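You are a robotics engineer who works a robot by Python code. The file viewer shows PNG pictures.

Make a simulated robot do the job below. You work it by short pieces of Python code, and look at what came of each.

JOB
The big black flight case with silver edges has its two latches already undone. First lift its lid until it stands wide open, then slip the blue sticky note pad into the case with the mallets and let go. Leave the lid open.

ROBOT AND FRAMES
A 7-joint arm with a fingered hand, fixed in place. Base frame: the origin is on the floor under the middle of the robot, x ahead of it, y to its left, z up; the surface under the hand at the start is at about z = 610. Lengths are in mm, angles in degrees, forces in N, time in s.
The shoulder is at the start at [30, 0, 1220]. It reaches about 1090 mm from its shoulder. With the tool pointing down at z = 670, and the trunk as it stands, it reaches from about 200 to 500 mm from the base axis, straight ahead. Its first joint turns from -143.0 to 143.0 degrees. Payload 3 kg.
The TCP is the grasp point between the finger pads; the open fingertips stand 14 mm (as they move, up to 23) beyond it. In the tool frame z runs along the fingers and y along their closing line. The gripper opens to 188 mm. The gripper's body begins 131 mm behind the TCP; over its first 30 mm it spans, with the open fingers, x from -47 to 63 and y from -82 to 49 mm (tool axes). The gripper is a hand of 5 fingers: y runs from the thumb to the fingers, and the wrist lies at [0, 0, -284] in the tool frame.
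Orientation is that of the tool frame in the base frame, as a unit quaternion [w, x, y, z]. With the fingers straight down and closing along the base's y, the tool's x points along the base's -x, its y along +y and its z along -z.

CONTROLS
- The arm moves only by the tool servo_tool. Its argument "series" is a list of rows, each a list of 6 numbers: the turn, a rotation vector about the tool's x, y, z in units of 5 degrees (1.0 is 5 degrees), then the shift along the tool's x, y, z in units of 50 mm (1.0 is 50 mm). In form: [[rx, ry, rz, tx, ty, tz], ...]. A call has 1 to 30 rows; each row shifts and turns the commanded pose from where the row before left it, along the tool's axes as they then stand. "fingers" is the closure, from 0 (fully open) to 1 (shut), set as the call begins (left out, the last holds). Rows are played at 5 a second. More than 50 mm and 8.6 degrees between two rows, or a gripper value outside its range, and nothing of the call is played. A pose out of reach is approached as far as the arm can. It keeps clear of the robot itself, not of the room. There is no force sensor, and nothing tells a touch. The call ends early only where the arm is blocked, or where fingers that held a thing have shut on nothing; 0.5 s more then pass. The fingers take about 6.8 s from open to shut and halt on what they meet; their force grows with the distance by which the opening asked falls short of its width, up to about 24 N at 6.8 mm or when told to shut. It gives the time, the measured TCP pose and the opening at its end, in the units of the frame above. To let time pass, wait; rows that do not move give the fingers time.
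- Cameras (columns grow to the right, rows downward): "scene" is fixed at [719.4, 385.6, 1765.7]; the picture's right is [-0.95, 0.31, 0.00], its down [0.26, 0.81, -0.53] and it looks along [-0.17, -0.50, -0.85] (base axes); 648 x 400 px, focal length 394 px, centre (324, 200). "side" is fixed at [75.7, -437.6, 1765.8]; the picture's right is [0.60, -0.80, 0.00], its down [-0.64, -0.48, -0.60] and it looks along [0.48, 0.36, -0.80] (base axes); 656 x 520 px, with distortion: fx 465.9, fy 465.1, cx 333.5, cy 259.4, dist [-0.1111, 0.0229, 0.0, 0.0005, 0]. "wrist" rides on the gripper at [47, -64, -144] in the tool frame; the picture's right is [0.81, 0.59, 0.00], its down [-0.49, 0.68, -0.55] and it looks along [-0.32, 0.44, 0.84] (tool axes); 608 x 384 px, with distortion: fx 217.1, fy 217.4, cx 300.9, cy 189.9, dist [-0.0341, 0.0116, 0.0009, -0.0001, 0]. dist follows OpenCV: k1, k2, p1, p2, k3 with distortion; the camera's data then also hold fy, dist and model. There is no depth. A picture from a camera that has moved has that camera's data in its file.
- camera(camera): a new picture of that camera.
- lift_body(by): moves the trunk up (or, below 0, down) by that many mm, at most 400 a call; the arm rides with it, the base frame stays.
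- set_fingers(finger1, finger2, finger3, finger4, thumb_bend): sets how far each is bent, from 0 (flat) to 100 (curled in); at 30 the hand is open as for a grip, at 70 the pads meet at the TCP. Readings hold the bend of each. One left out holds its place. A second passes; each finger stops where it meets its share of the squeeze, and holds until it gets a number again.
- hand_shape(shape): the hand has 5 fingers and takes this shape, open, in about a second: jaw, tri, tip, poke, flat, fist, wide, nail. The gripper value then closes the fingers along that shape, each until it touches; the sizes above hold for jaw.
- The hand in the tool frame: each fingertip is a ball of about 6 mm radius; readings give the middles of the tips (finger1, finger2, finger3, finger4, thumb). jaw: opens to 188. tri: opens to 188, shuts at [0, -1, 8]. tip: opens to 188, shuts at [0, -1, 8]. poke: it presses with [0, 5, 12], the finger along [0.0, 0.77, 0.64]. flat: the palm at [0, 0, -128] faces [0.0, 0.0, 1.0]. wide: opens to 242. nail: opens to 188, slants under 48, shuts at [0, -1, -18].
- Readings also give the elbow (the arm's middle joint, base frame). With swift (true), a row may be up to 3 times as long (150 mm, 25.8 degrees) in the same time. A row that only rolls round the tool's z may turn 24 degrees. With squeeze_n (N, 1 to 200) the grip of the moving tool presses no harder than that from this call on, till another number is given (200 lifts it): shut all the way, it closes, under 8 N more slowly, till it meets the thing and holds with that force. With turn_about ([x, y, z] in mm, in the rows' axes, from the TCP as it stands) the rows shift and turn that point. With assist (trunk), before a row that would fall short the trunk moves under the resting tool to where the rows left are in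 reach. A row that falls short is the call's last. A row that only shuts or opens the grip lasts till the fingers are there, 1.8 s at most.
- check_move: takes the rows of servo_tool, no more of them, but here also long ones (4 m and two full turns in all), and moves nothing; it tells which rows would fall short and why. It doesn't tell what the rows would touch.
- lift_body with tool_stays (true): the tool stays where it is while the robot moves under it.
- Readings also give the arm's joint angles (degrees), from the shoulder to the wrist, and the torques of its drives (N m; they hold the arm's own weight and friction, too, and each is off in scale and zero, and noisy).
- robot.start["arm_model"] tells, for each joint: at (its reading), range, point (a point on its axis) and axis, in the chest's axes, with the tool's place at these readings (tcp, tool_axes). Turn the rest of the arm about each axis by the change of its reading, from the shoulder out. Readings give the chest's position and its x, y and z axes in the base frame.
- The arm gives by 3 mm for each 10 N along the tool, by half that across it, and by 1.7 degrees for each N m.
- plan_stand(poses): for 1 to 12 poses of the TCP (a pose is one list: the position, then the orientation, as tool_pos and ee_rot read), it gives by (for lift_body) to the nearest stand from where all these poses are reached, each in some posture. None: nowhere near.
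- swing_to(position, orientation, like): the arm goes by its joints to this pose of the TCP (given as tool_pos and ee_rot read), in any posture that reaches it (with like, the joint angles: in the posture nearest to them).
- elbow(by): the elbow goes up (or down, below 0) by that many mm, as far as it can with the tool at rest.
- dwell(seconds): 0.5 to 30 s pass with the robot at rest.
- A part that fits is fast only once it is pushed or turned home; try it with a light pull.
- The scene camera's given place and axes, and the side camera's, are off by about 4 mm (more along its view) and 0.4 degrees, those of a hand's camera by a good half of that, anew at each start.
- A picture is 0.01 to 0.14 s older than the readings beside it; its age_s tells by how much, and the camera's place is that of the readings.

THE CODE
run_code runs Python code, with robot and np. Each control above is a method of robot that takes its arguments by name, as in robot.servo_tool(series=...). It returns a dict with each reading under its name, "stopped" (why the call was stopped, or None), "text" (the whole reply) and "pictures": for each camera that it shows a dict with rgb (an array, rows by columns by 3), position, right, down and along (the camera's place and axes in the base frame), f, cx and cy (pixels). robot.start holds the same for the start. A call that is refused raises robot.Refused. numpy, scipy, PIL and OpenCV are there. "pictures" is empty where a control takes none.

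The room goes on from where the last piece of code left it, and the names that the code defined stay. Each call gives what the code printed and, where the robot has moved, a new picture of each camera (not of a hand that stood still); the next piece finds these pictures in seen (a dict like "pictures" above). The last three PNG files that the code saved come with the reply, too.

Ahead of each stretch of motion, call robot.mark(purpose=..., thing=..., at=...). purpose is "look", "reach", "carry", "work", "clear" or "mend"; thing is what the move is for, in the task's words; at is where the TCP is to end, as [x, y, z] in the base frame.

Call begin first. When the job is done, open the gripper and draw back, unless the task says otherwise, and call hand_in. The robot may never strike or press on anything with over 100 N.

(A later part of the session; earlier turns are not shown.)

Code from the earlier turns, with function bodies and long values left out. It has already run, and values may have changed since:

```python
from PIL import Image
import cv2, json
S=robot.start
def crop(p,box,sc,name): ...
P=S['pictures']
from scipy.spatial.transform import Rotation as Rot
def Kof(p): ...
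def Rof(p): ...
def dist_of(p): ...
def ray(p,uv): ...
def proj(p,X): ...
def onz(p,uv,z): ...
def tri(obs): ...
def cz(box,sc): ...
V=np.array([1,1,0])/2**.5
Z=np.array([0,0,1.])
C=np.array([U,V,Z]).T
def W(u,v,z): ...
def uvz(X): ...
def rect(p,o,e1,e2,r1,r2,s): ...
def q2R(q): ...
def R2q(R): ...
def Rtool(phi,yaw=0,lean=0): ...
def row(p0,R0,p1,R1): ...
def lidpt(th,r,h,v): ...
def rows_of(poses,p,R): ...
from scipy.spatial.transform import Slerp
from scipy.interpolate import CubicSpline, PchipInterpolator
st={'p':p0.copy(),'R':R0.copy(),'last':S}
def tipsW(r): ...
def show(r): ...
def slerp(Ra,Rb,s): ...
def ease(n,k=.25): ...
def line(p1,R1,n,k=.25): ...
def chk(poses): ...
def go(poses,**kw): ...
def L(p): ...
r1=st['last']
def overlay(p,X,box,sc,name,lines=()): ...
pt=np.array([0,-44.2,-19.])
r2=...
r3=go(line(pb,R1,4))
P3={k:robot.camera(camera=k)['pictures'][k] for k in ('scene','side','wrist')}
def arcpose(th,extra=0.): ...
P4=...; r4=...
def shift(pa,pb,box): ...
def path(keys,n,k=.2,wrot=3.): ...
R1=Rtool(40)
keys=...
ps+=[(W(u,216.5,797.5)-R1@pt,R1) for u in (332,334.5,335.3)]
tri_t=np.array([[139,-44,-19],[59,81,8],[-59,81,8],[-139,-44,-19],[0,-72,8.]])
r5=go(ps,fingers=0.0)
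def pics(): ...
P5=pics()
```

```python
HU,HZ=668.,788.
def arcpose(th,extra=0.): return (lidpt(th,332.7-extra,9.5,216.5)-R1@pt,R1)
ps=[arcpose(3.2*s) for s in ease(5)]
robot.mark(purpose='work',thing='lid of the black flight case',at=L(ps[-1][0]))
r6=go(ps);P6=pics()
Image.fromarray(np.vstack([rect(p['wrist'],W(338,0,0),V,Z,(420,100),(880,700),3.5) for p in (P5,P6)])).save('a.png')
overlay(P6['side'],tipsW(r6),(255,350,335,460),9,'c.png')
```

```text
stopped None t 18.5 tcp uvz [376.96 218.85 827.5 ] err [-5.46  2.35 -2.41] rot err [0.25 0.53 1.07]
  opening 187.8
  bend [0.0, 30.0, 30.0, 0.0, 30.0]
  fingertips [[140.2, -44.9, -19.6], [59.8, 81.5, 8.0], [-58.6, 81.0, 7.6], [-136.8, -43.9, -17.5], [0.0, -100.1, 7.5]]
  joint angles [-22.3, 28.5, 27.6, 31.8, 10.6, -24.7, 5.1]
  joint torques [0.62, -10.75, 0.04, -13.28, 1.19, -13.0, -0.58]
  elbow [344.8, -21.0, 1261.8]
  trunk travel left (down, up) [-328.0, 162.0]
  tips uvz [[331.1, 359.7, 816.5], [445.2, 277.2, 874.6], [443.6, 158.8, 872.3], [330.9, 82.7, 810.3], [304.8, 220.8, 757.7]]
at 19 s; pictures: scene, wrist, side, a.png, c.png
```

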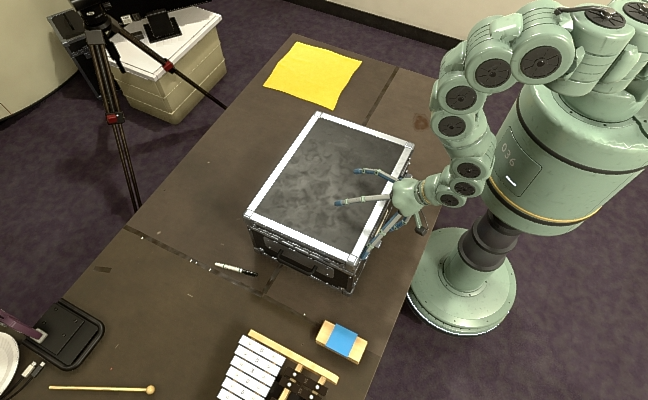

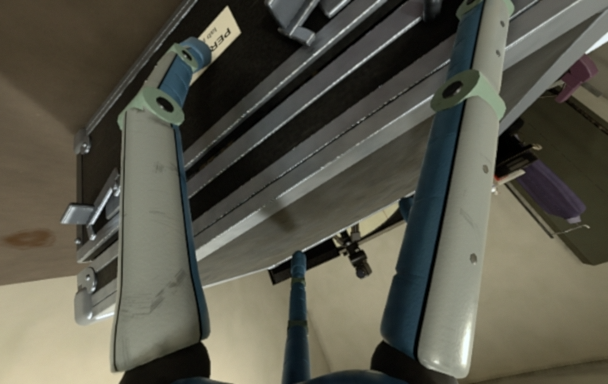

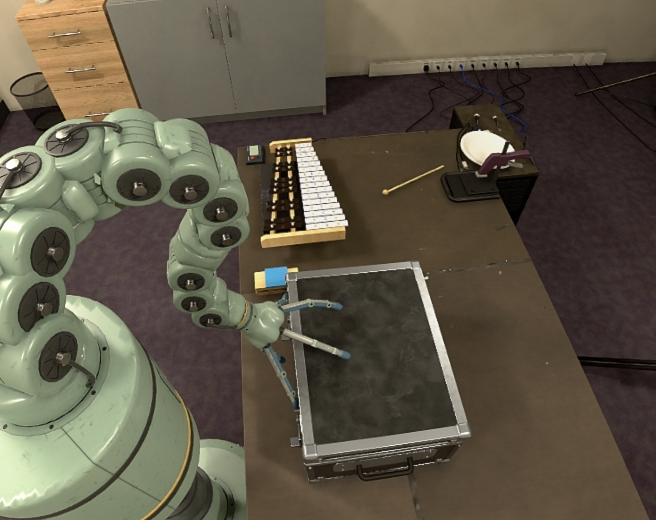

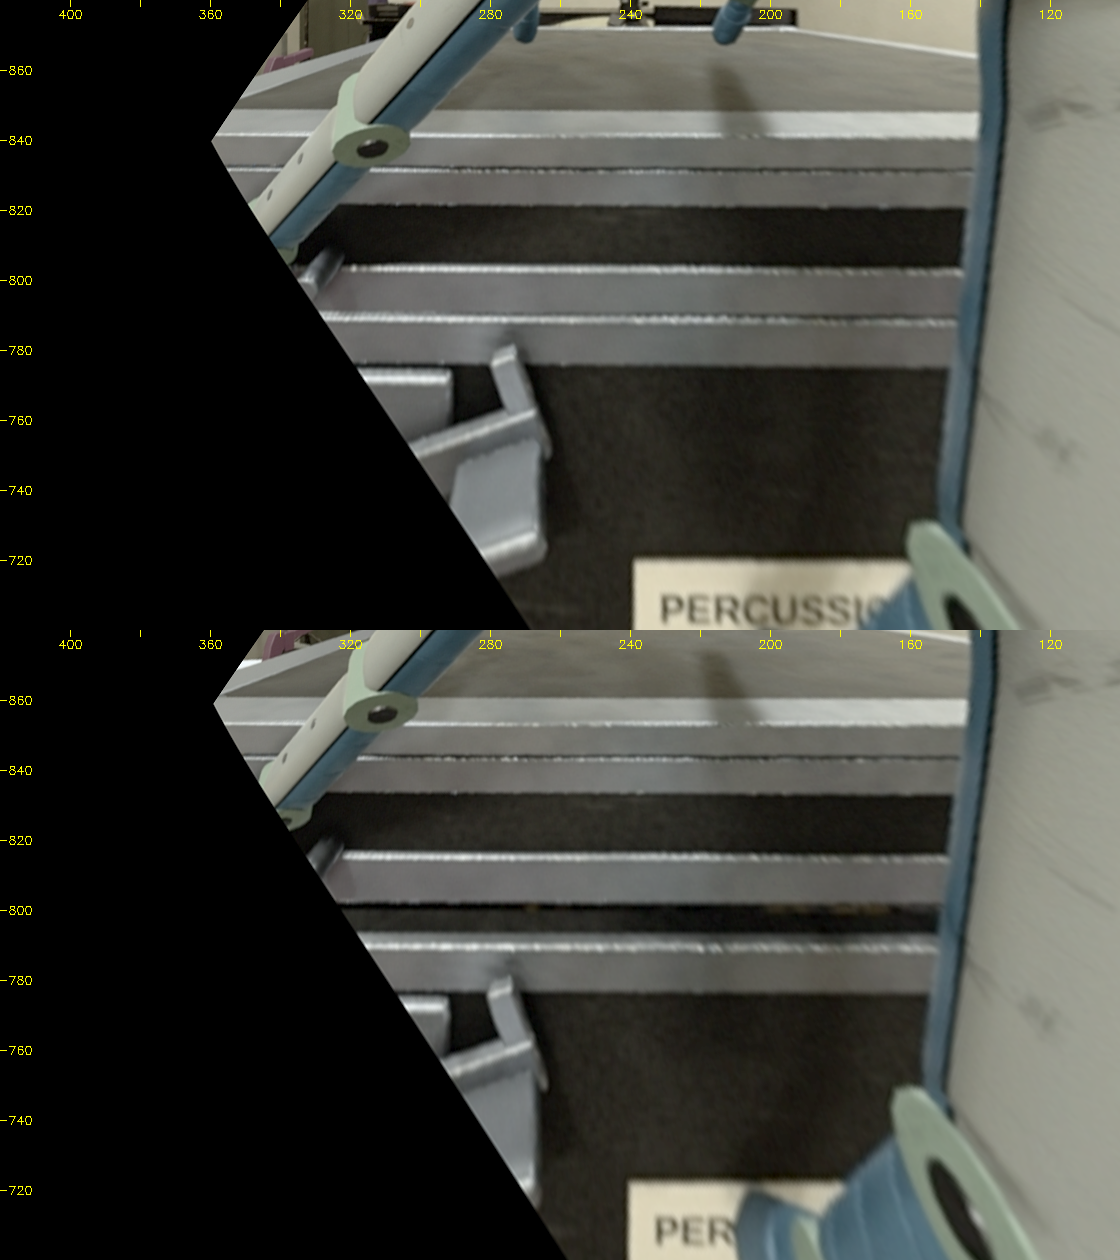

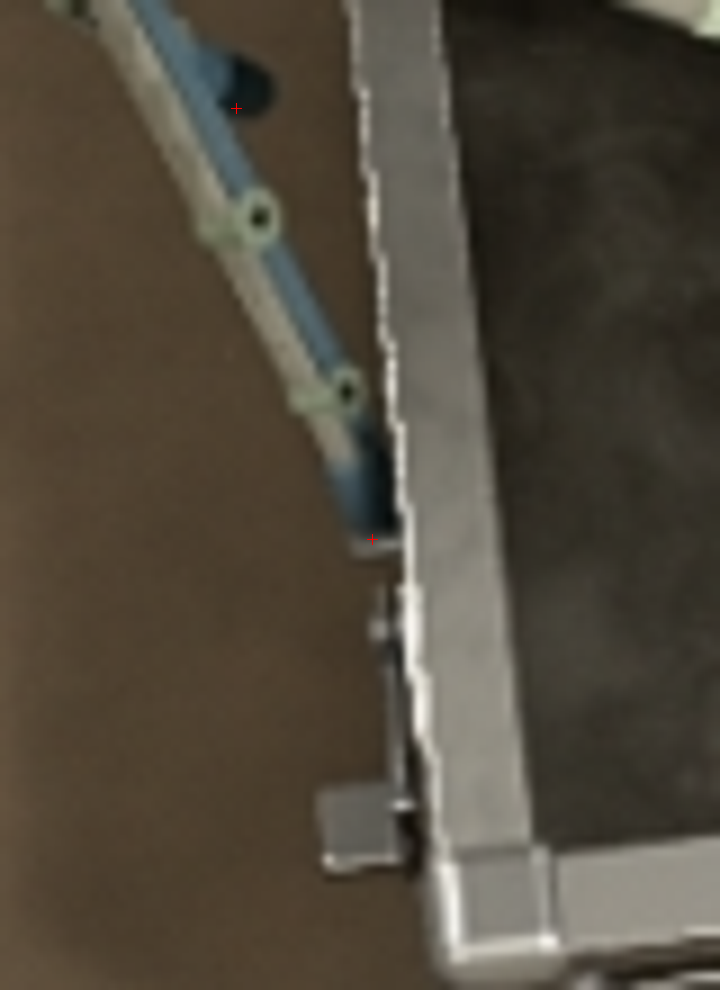

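```python
ps=[arcpose(3.2+5.8*s,-0.3*s) for s in ease(5)]
robot.mark(purpose='work',thing='lid of the black flight case',at=L(ps[-1][0]))
r7=go(ps)
r8=robot.set_fingers(thumb_bend=62);show(r8)
P8=pics()
print(r7['pictures'].keys())
Image.fromarray(np.vstack([rect(p['wrist'],W(342,0,0),V,Z,(420,100),(920,740),3.5) for p in ([r7['pictures']] if 'wrist' in r7['pictures'] else [])+[P8]])).save('a.png')
overlay(P8['side'],tipsW(r8),(235,260,355,460),6,'c.png')
```

```text
stopped None t 20.1 tcp uvz [384.03 218.99 862.  ] err [-2.63  2.49 -1.33] rot err [0.19 0.38 2.1 ]
  opening 187.8
  bend [0.0, 30.0, 30.0, 0.0, 30.0]
  fingertips [[143.8, -46.8, -24.2], [59.8, 81.5, 8.0], [-58.6, 81.0, 7.6], [-136.8, -43.9, -17.5], [0.0, -100.1, 7.5]]
  joint angles [-14.5, 26.1, 25.8, 33.8, 12.4, -26.2, 0.4]
  joint torques [0.88, -9.39, -1.0, -10.32, 1.32, -11.94, -1.12]
  elbow [343.6, -48.2, 1289.6]
  trunk travel left (down, up) [-328.0, 162.0]
  tips uvz [[336.0, 364.2, 854.8], [453.2, 275.8, 909.7], [449.7, 157.5, 906.3], [335.9, 83.8, 843.4], [312.0, 222.7, 792.2]]
stopped None t 21.4 tcp uvz [383.53 218.5  863.3 ] err [-3.12  2.   -0.03] rot err [0.15 0.19 1.88]
  opening 134.3
  bend [0.0, 30.0, 30.0, 0.0, 34.0]
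  fingertips [[143.5, -47.0, -24.0], [59.8, 81.5, 8.0], [-58.6, 81.0, 7.6], [-136.3, -43.6, -15.4], [-0.1, -56.0, 17.4]]
  joint angles [-14.5, 26.1, 25.7, 33.8, 12.5, -26.2, 0.2]
  joint torques [-0.05, -11.48, -1.49, -12.14, 0.97, -13.08, -1.11]
  elbow [343.6, -48.2, 1289.6]
  trunk travel left (down, up) [-328.0, 162.0]
  tips uvz [[335.4, 363.4, 855.0], [452.6, 275.6, 910.8], [449.2, 157.3, 908.0], [337.1, 83.6, 844.0], [351.7, 220.3, 814.1]]
dict_keys([])
at 21 s; pictures: scene, wrist, side, a.png, c.png
```

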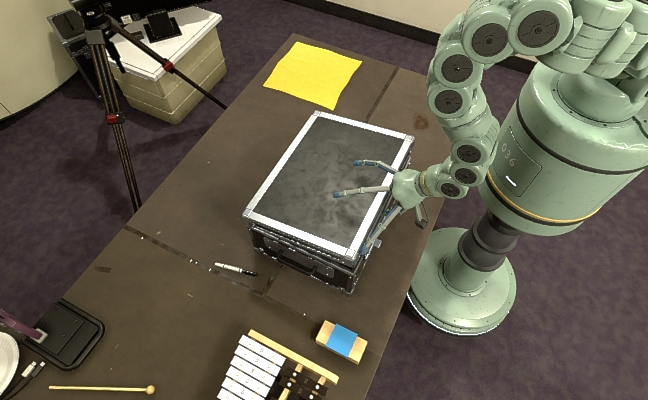

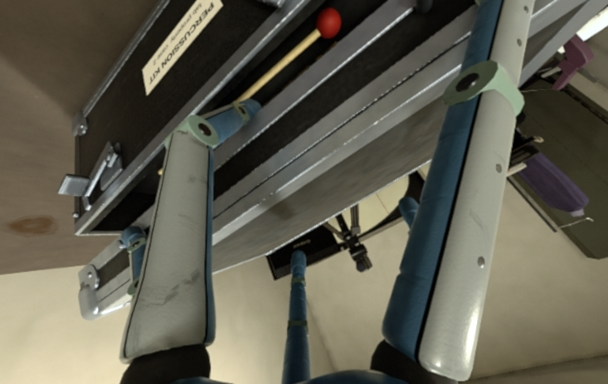

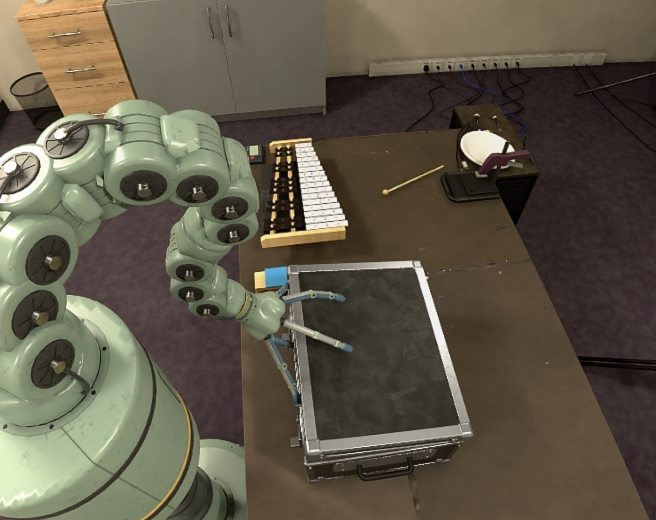

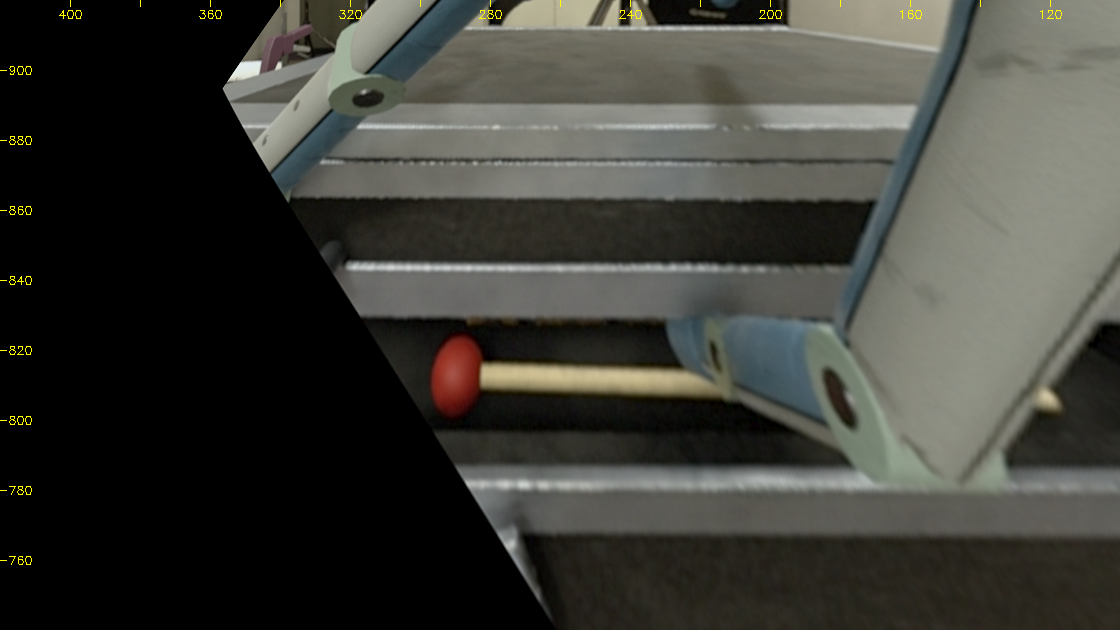

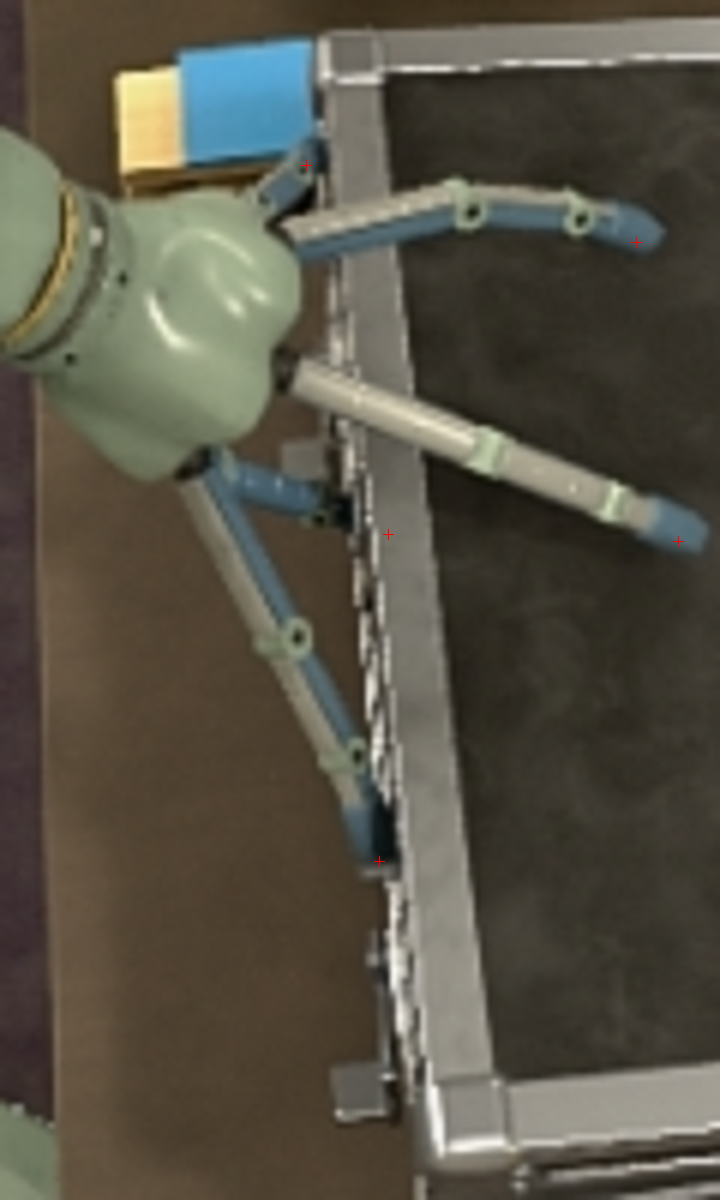

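```python
r=robot.camera(camera='wrist');print(r['text'])
Pw=r['pictures']['wrist']
overlay(Pw,tipsW(r8),(150,50,330,190),6,'a.png')
overlay(Pw,tipsW(r8),(50,170,190,330),6,'b.png')
overlay(seen['scene'],tipsW(r8),(320,170,440,300),8,'c.png')
print(np.abs(Pw['rgb'].astype(float)-P8['wrist']['rgb']).mean())
```

```text
taken
3.738332648026316
at 21 s; pictures: a.png, b.png, c.png
```

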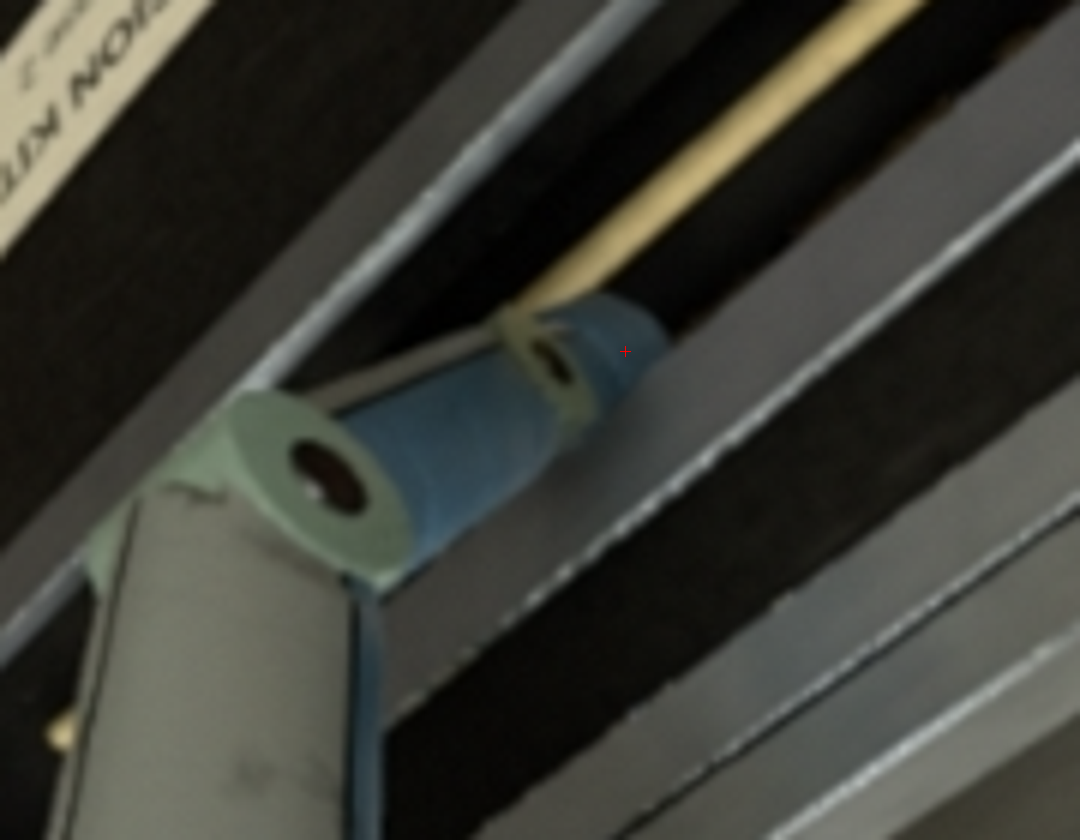

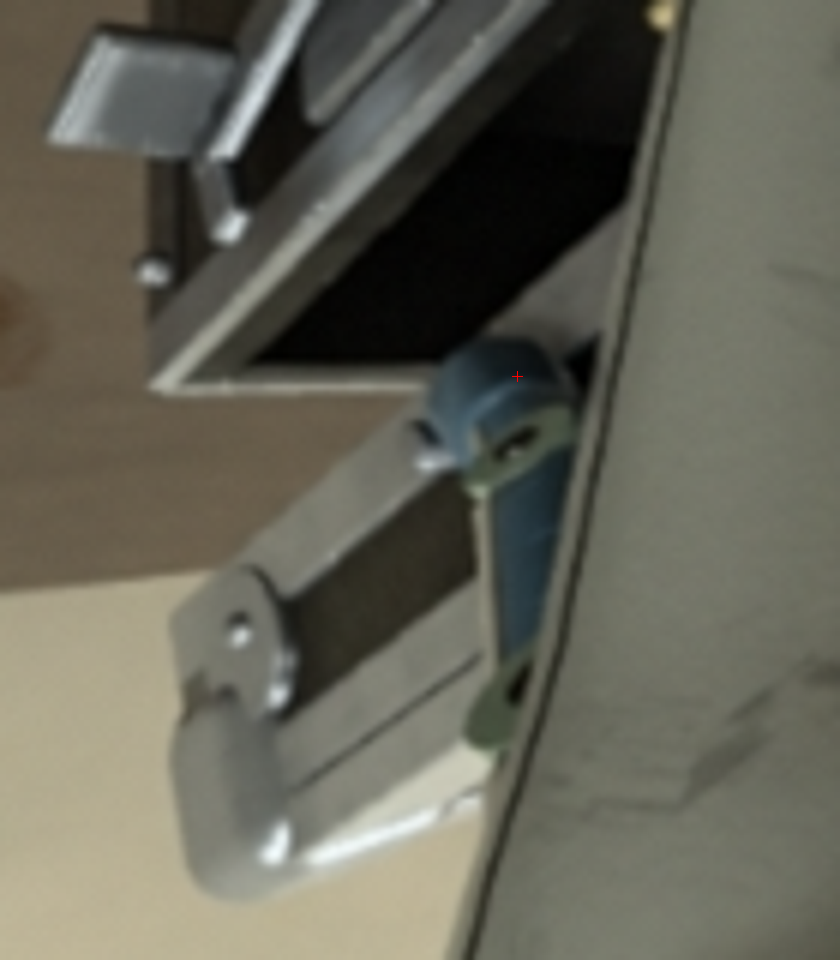

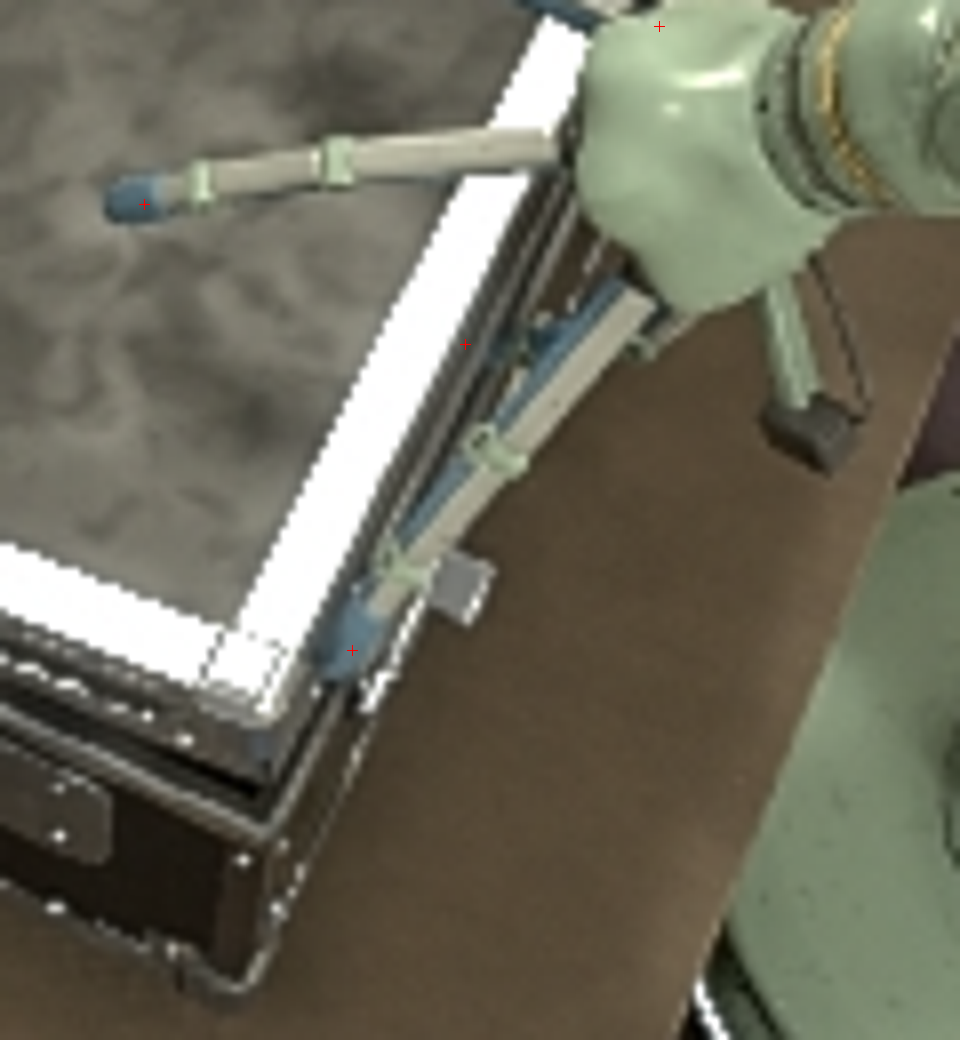

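```python
ths=9+41*ease(18)
ps=[arcpose(t,np.interp(t,[9,28,50],[-0.3,-4.5,-6.5])) for t in ths]
if chk(ps):
    robot.mark(purpose='work',thing='lid of the black flight case',at=L(ps[-1][0]))
    r9=go(ps);P9=pics()
    def lidlines(th):
        c=[[lidpt(th,r,h,v) for r,v in ((330.5,-25),(330.5,408),(0,408),(0,-25))] for h in (0,53)]
        return [(k[i],k[(i+1)%4]) for k in c for i in range(4)]
    overlay(P9['scene'],tipsW(r9),(225,60,445,310),4,'b.png',lidlines(50))
    overlay(P9['side'],tipsW(r9),(235,180,515,500),4,'c.png',lidlines(50))
```

```text
max step 0.0 17.872347099707863
every row is in reach
stopped None t 25.5 tcp uvz [ 500.42  216.59 1067.8 ] err [-2.9   0.09 -0.01] rot err [ 0.42 -0.65  0.84]
  opening 134.3
  bend [0.0, 30.0, 30.0, 0.0, 34.0]
  fingertips [[144.2, -47.3, -23.0], [59.8, 81.5, 8.0], [-58.6, 81.0, 7.6], [-134.2, -44.4, -15.4], [-0.1, -56.4, 17.3]]
  joint angles [7.3, 13.0, -0.2, 33.9, 43.3, -11.7, -5.5]
  joint torques [0.58, -11.24, -2.02, -4.08, -0.04, -6.39, -0.26]
  elbow [335.7, -37.5, 1512.1]
  trunk travel left (down, up) [-328.0, 162.0]
  tips uvz [[452.0, 361.7, 1055.5], [569.4, 275.1, 1113.6], [566.6, 156.7, 1113.5], [453.9, 83.2, 1051.3], [468.0, 217.1, 1018.5]]
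at 26 s; pictures: scene, wrist, side, b.png, c.png
```

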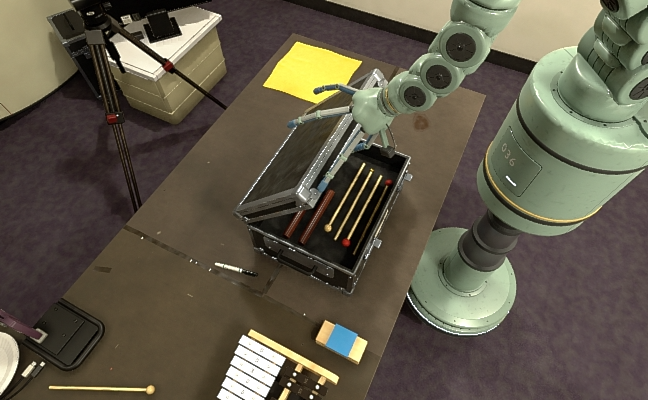

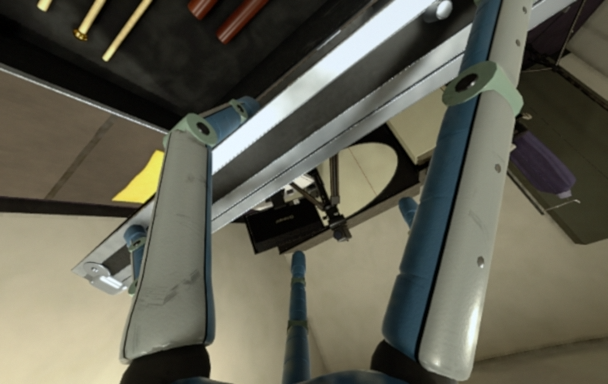

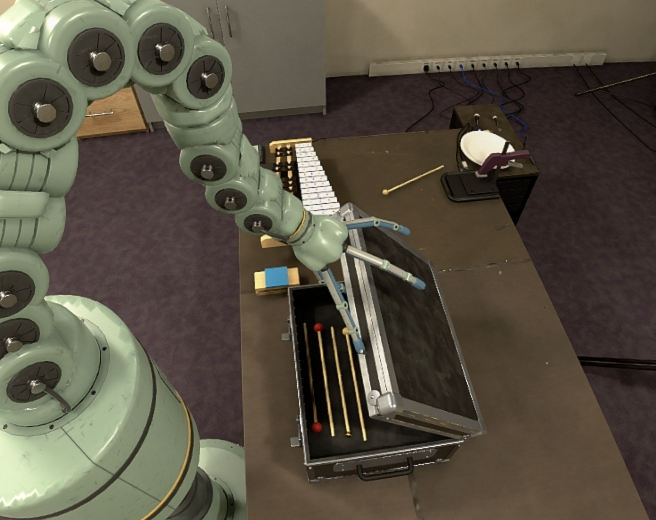

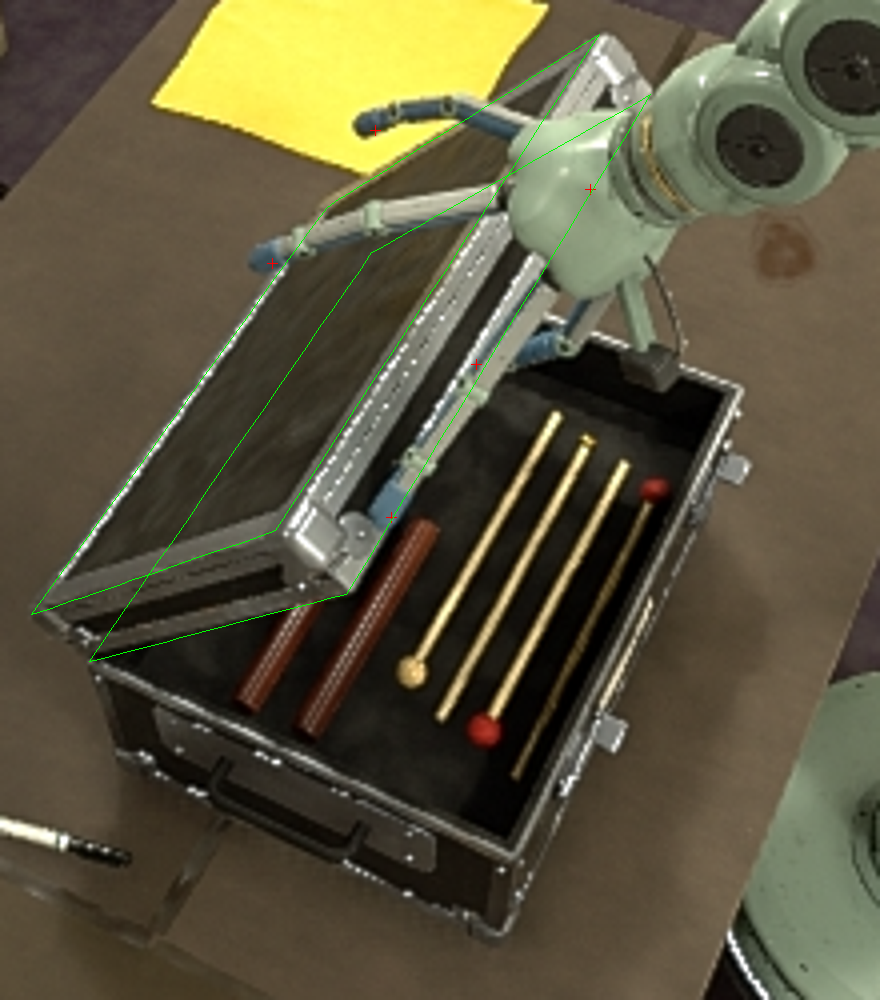

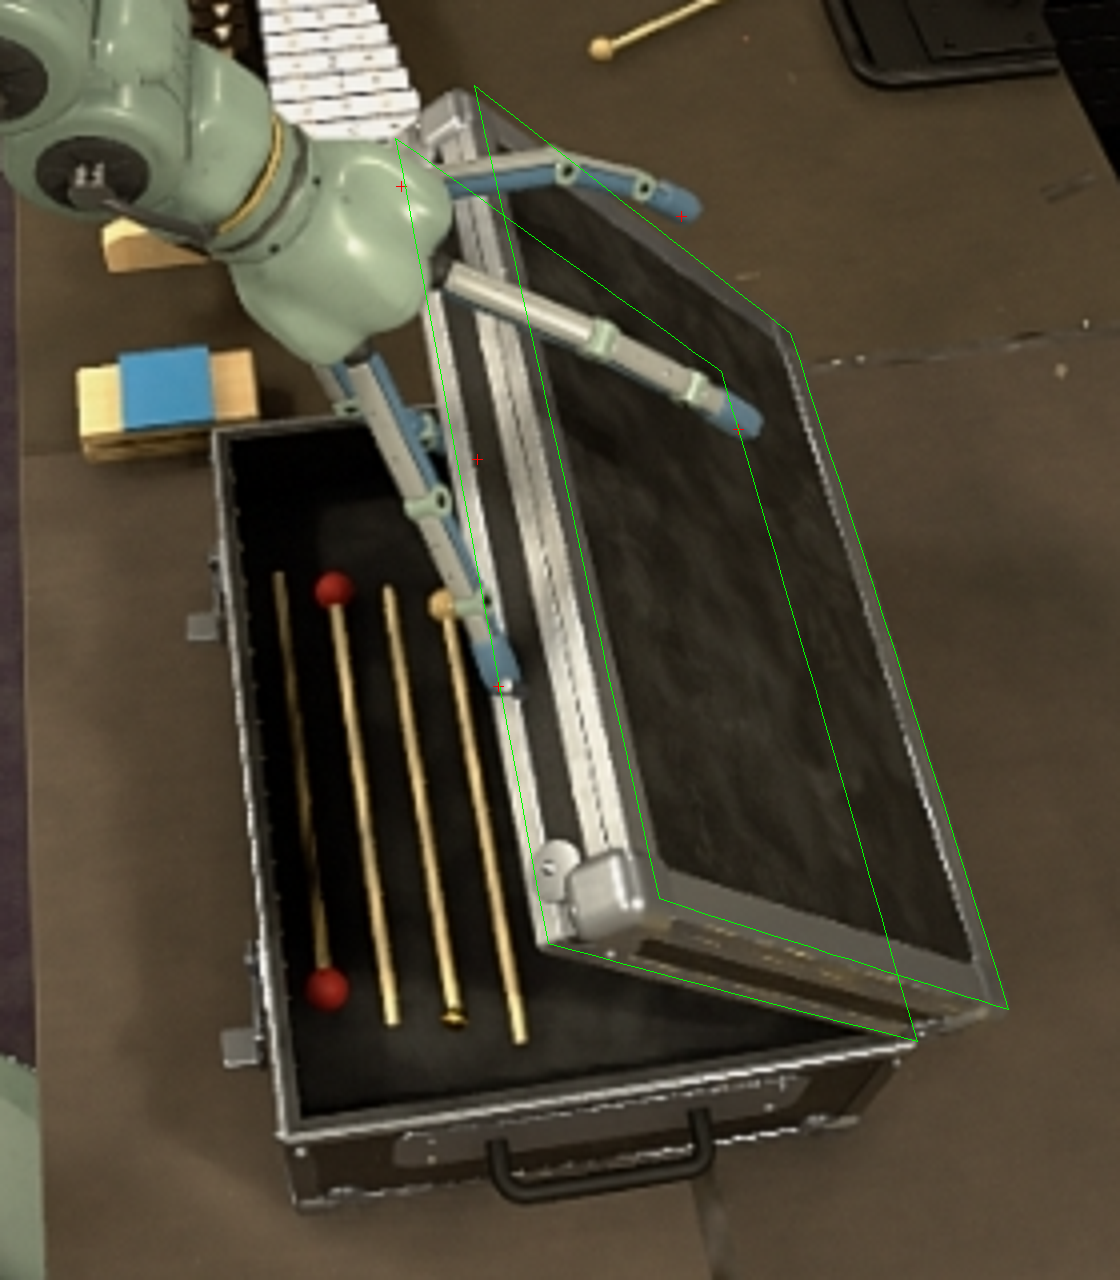

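```python
AM=S['arm_model']
def fk(r):
    q=np.array(r['joint angles'])-AM['at'];Rm=np.eye(3);t=np.zeros(3);ax=[];pp=[]
    for i in range(7):
        a_=np.array(AM['axis'][i]);p_=np.array(AM['point'][i])
        ax.append(Rm@a_/np.linalg.norm(a_));pp.append(Rm@p_+t)
        Ri=Rot.from_rotvec(a_*np.radians(q[i])).as_matrix();t=t+Rm@(p_-Ri@p_);Rm=Rm@Ri
    c=np.array(r['chest position']);return np.array(ax),np.array(pp)+c,Rm@AM['tcp']+t+c
def greg(r):
    ax,pp,tcp=fk(r);ms=[(pp[3],3),(pp[5],5),((pp[5]+tcp)/2,7)];G=np.zeros((7,3))
    for j,(x,n) in enumerate(ms):
        for i in range(n):G[i,j]=ax[i]@np.cross((x-pp[i])/1000,[0,0,9.81])
    return G
free=[S,r1,r2,r4]
m=np.linalg.lstsq(np.vstack([greg(r) for r in free]),np.concatenate([r['joint torques'] for r in free]),rcond=None)[0]
print(m)
for r in free:print(np.array(r['joint torques'])-greg(r)@m,fk(r)[2]-r['tool_pos'])
def force(r,ptool=(0,-50,-10)):
    ax,pp,tcp=fk(r);x=np.array(r['tool_pos'])+q2R(r['ee_rot'])@np.array(ptool,float)
    J=np.cross(ax,(x-pp)/1000);tau=np.array(r['joint torques'])-greg(r)@m;w=np.array([1,.7,1,1.5,1.5,4,.1])
    F=np.linalg.lstsq(J*w[:,None],tau*w,rcond=None)[0];return uvz(F),tau-J@F
for n,r in (('r3',r3),('r5',r5),('r6',r6),('r7',r7),('r8',r8),('r9',r9)):print(n,*force(r))
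print(shift(P['side'],P9['side'],(300,462,400,490)),shift(P['scene'],P9['scene'],(300,268,360,300)))
```

```text
[2.14 0.16 1.11]
[-0.8   0.11  1.64  0.21  0.2   0.05  0.16] [-1.6  -0.62 -1.51]
[-0.72 -0.32  1.44 -0.33  0.09  0.22  0.12] [-35.62   3.13 306.74]
[-0.76  0.11  0.69 -0.03  0.28  0.17  0.17] [-33.86  38.41 280.87]
[-0.73 -0.99  1.41 -0.42  0.05  0.07  0.19] [-75.77  31.74 282.68]
r3 [ 9.33  1.11 -5.03] [-1.64 -0.54  1.12 -0.32  0.71  0.01 -0.06]
r5 [17.45 -2.44 -2.41] [-3.14  2.45  1.84 -0.1  -0.08 -0.09  0.67]
r6 [23.53  0.07 -2.7 ] [-4.04  2.06  0.94 -0.27  0.77 -0.08 -0.31]
r7 [19.58 -3.17  0.71] [-4.04  3.1   0.86  0.03  0.42 -0.16 -0.41]
r8 [21.97 -1.08  0.27] [-4.77  2.6   0.86 -0.17  0.89 -0.13 -0.82]
r9 [ 5.65 -0.94  9.56] [-0.94  1.55 -0.46  0.15  0.01 -0.07 -0.19]
(array([-0.06,  0.3 ], dtype=float32), 0.892) (array([0.03, 0.1 ], dtype=float32), 0.966)
at 26 s; pictures: none, as the robot has not moved
```

```python
from scipy.optimize import least_squares
seq=[(0,(0,0,-1))]+[(1,(0,1,0))]*3+[(2,(1,0,0))]*2+[(3,(0,1,0))]*4+[(4,(0,0,1))]+[(5,(0,1,0))]*3+[(6,(0,0,1))]
def chain(q,x):
    a,b,c,d,e,f,g,h,i=x
    Ls=[0,a,b,b,c,d,e,f,f,f,g/2,g/2,h,h,i/2];p=np.array([30,0,-85.]);R=np.eye(3);ax=[];pp=[]
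    for (j,u),l in zip(seq,Ls):
        p=p+R[:,2]*l;ax.append(R@u);pp.append(p);R=R@Rot.from_rotvec(np.array(u)*np.radians(q[j])).as_matrix()
    return np.array(ax),np.array(pp),p+R[:,2]*i/2,R
idx=np.array([s[0] for s in seq])
allr=[S,r1,r2,r3,r4,r5,r7,r9]
def res(x):
    o=[chain(r['joint angles'],x)[2]+r['chest position']-np.array(r['tool_pos']) for r in allr]
    return np.concatenate(o+[0.03*(x-x0)])
x0=np.array([80,80,80,70,70,70,120,50,240.])
sol=least_squares(res,x0);print(sol.x,sol.fun[:24].round(1))
ax,pp,t_,R_=chain(AM['at'],sol.x);print([pp[idx==j].mean(0).round() for j in range(7)],[ax[idx==j].sum(0).round(2) for j in range(7)],R_)
for r in (r1,r9):
    ax,pp,t_,R_=chain(r['joint angles'],sol.x);print(np.degrees(Rot.from_matrix(R_.T@q2R(r['ee_rot'])).magnitude()))
overlay(P9['side'],pp+r9['chest position'],(0,0,400,460),2,'a.png')
```

```text
[ 85.77  60.58  68.78  46.69  66.53  61.16 114.85  61.77 281.61] [-0.1 -1.1 -0.2  0.7  0.5  0.3 -2.1 -0.6 -0.2  0.7  0.2  0.5  0.5 -0.5  0.8  0.6 -0.4  0.  -0.2  0.2 -0.2  0.1  0.8 -1. ]
[array([ 30.,   0., -85.]), array([ 59., -10.,  52.]), array([177., -50., 128.]), array([344., -86., 191.]), array([ 479., -113.,  246.]), array([ 583., -135.,  242.]), array([ 627., -143.,   63.])] [array([ 0.,  0., -1.]), array([0.99, 2.83, 0.  ]), array([ 0.63, -0.22, -1.88]), array([ 0.87,  3.9 , -0.17]), array([ 0.9 , -0.18,  0.39]), array([0.6 , 2.94, 0.  ]), array([ 0.,  0., -1.])] [[ 0. -1.  0.]
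 [-1. -0.  0.]
 [-0. -0. -1.]]
89.99533846105324
90.12239138497043
at 26 s; pictures: a.png
```

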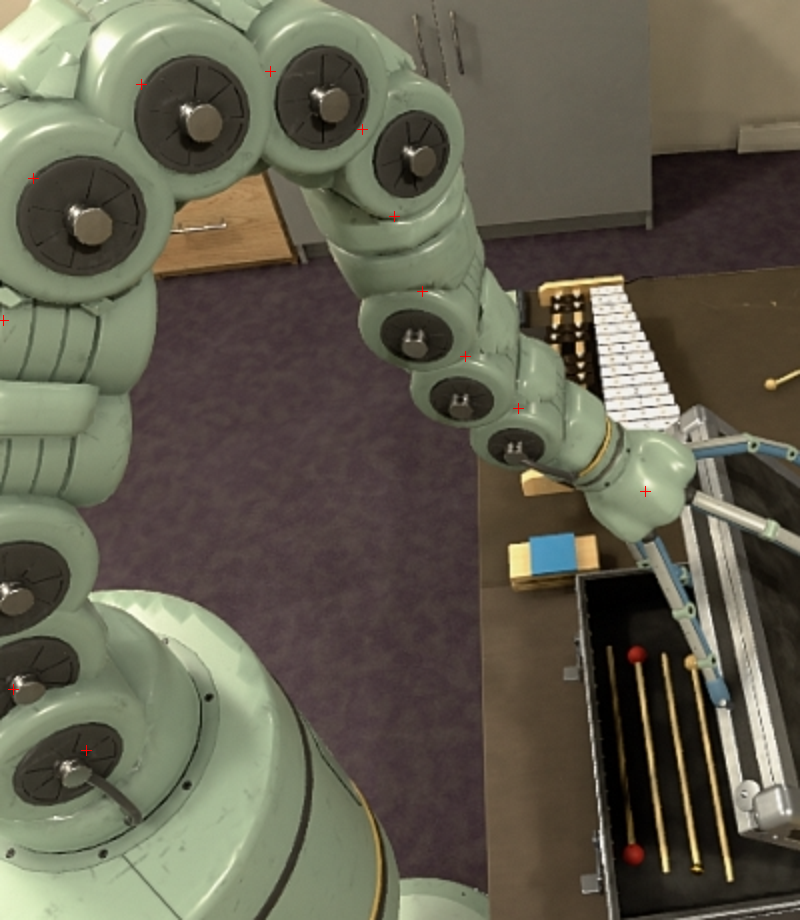

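```python
def jac(r,x,nseg=15,mode='sum'):
    ax,pp,t_,R_=chain(r['joint angles'],sol.x);pp=pp+r['chest position']
    J=np.cross(ax,(x-pp)/1000);J[nseg:]=0
    return np.array([getattr(J[idx==j],mode)(0) for j in range(7)])
def greg(r,mode):
    ax,pp,t_,R_=chain(r['joint angles'],sol.x);c=np.array(r['chest position'])
    return np.array([jac(r,x+c,n,mode)@[0,0,9.81] for x,n in ((pp[6],6),(pp[11],11),(pp[14],15))]).T
def mkforce(mode):
    m=np.linalg.lstsq(np.vstack([greg(r,mode) for r in free]),np.concatenate([r['joint torques'] for r in free]),rcond=None)[0]
    E=np.array([np.array(r['joint torques'])-greg(r,mode)@m for r in free]);off=E.mean(0);print(mode,m,E.std(0))
    def force(r,ptool=(0,-50,-10)):
        x=np.array(r['tool_pos'])+q2R(r['ee_rot'])@np.array(ptool,float)
        J=jac(r,x,15,mode);tau=np.array(r['joint torques'])-greg(r,mode)@m-off;w=np.array([1,.7,1,1.5,1.5,4,.1])
        F=np.linalg.lstsq(J*w[:,None],tau*w,rcond=None)[0];return uvz(F),tau-J@F
    return force
for mode in ('mean','sum'):
    force=mkforce(mode)
    for n,r in (('r3',r3),('r5',r5),('r6',r6),('r7',r7),('r8',r8),('r9',r9)):print(n,*force(r))
```

```text
mean [ 2.31  1.87 -0.07] [0.03 0.45 0.67 0.29 0.12 0.33 0.03]
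r3 [10.67 -1.1   7.54] [-1.85  2.29 -0.2   0.31 -0.08 -0.2  -0.02]
r5 [17.96 -4.64 22.62] [-3.18  7.37  0.36  0.97 -1.47 -0.52 -0.  ]
r6 [24.32 -3.62 32.79] [-4.59  9.4  -0.73  0.92 -1.   -0.63 -0.7 ]
r7 [20.18 -8.16 32.43] [-4.99 10.24 -0.67  1.14 -1.1  -0.75 -0.94]
r8 [22.77 -6.26 35.38] [-5.82 10.53 -0.65  1.   -0.8  -0.76 -1.01]
r9 [13.89 -5.81  6.49] [-3.92  2.42 -0.09  1.94 -0.72 -0.59 -0.14]
sum [ 0.99  0.53 -0.05] [0.03 0.75 0.82 0.37 0.11 0.34 0.03]
r3 [ 2.2  -2.7   6.05] [-0.61  1.15 -1.08  0.24 -0.73 -0.11  0.06]
r5 [ 4.27 -6.99 13.65] [-1.21  2.6  -1.59  0.37 -1.42 -0.2   0.12]
r6 [ 5.37 -7.8  18.6 ] [-2.12  4.21 -3.16  0.52 -1.74 -0.3  -0.42]
r7 [ 4.28 -9.97 16.59] [-2.39  4.19 -3.01  0.54 -1.95 -0.3  -0.81]
r8 [ 4.91 -9.33 18.05] [-3.24  4.75 -3.14  0.59 -2.08 -0.34 -0.83]
r9 [ 4.92 -4.96  2.05] [-1.79  0.4  -0.5   0.26 -0.81 -0.09 -0.18]
at 26 s; pictures: none, as the robot has not moved
```

```python
def jac(r,x,nseg=15,mode=0):
    ax,pp,t_,R_=chain(r['joint angles'],sol.x);pp=pp+r['chest position']
    J=np.cross(ax,(x-pp)/1000);J[nseg:]=0
    return np.array([J[idx==j][mode] for j in range(7)])
force=mkforce(0)
for n,r in (('r3',r3),('r5',r5),('r6',r6),('r7',r7),('r8',r8),('r9',r9)):print(n,*force(r))
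ths=50+24*ease(10)
ps=[arcpose(t,np.interp(t,[50,74],[-6.5,-9])) for t in ths]
if chk(ps):
    robot.mark(purpose='work',thing='lid of the black flight case',at=L(ps[-1][0]))
    r10=go(ps);P10=pics();print(force(r10))
    overlay(P10['scene'],tipsW(r10),(185,30,445,310),4,'b.png',lidlines(74))
    overlay(P10['side'],tipsW(r10),(265,160,555,500),3,'c.png',lidlines(74))
    overlay(P10['wrist'],tipsW(r10),(40,0,540,340),2,'a.png',[l for l in lidlines(74)])
```

```text
0 [ 2.57  1.75 -0.42] [0.03 1.01 0.67 0.15 0.17 0.29 0.03]
r3 [10.83 -0.23  1.19] [-1.61  1.41 -0.43  0.75  0.14 -0.25 -0.06]
r5 [19.95 -4.04  8.91] [-3.38  5.84 -0.06  2.36 -0.91 -0.74 -0.03]
r6 [24.85 -2.76 19.72] [-4.43  7.62 -1.22  2.75 -0.53 -0.92 -0.71]
r7 [21.57 -6.72 18.86] [-4.81  8.13 -1.25  3.27 -0.68 -1.07 -1.  ]
r8 [23.48 -4.96 22.54] [-5.55  8.41 -1.24  3.16 -0.42 -1.07 -1.06]
r9 [14.91 -4.11  1.67] [-3.38 -0.37 -1.03  1.88 -0.45 -0.39 -0.22]
max step 0.0 18.808079252230588
every row is in reach
stopped None t 28.0 tcp uvz [ 626.57  214.61 1132.3 ] err [-2.45 -1.89 -0.64] rot err [ 0.16 -0.66 -0.13]
  opening 134.9
  bend [0.0, 30.0, 30.0, 1.0, 34.0]
  fingertips [[143.7, -46.6, -24.1], [59.8, 81.5, 8.0], [-58.6, 81.0, 7.6], [-133.0, -42.3, -14.4], [0.1, -56.0, 16.6]]
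  joint angles [38.3, 12.4, -26.9, 24.3, 59.0, 3.0, -1.2]
  joint torques [-0.97, -10.6, 2.89, -4.19, 0.5, -0.35, 0.57]
  elbow [346.0, -38.7, 1514.1]
  trunk travel left (down, up) [-328.0, 162.0]
  tips uvz [[576.2, 358.5, 1119.5], [694.6, 274.5, 1177.7], [693.3, 156.1, 1179.0], [584.1, 81.7, 1117.6], [594.2, 214.4, 1083.7]]
(array([-3.69,  2.1 ,  7.12]), array([ 1.67,  0.08, -1.41, -0.74,  0.23,  0.09,  0.3 ]))
at 28 s; pictures: scene, wrist, side, b.png, c.png, a.png
```

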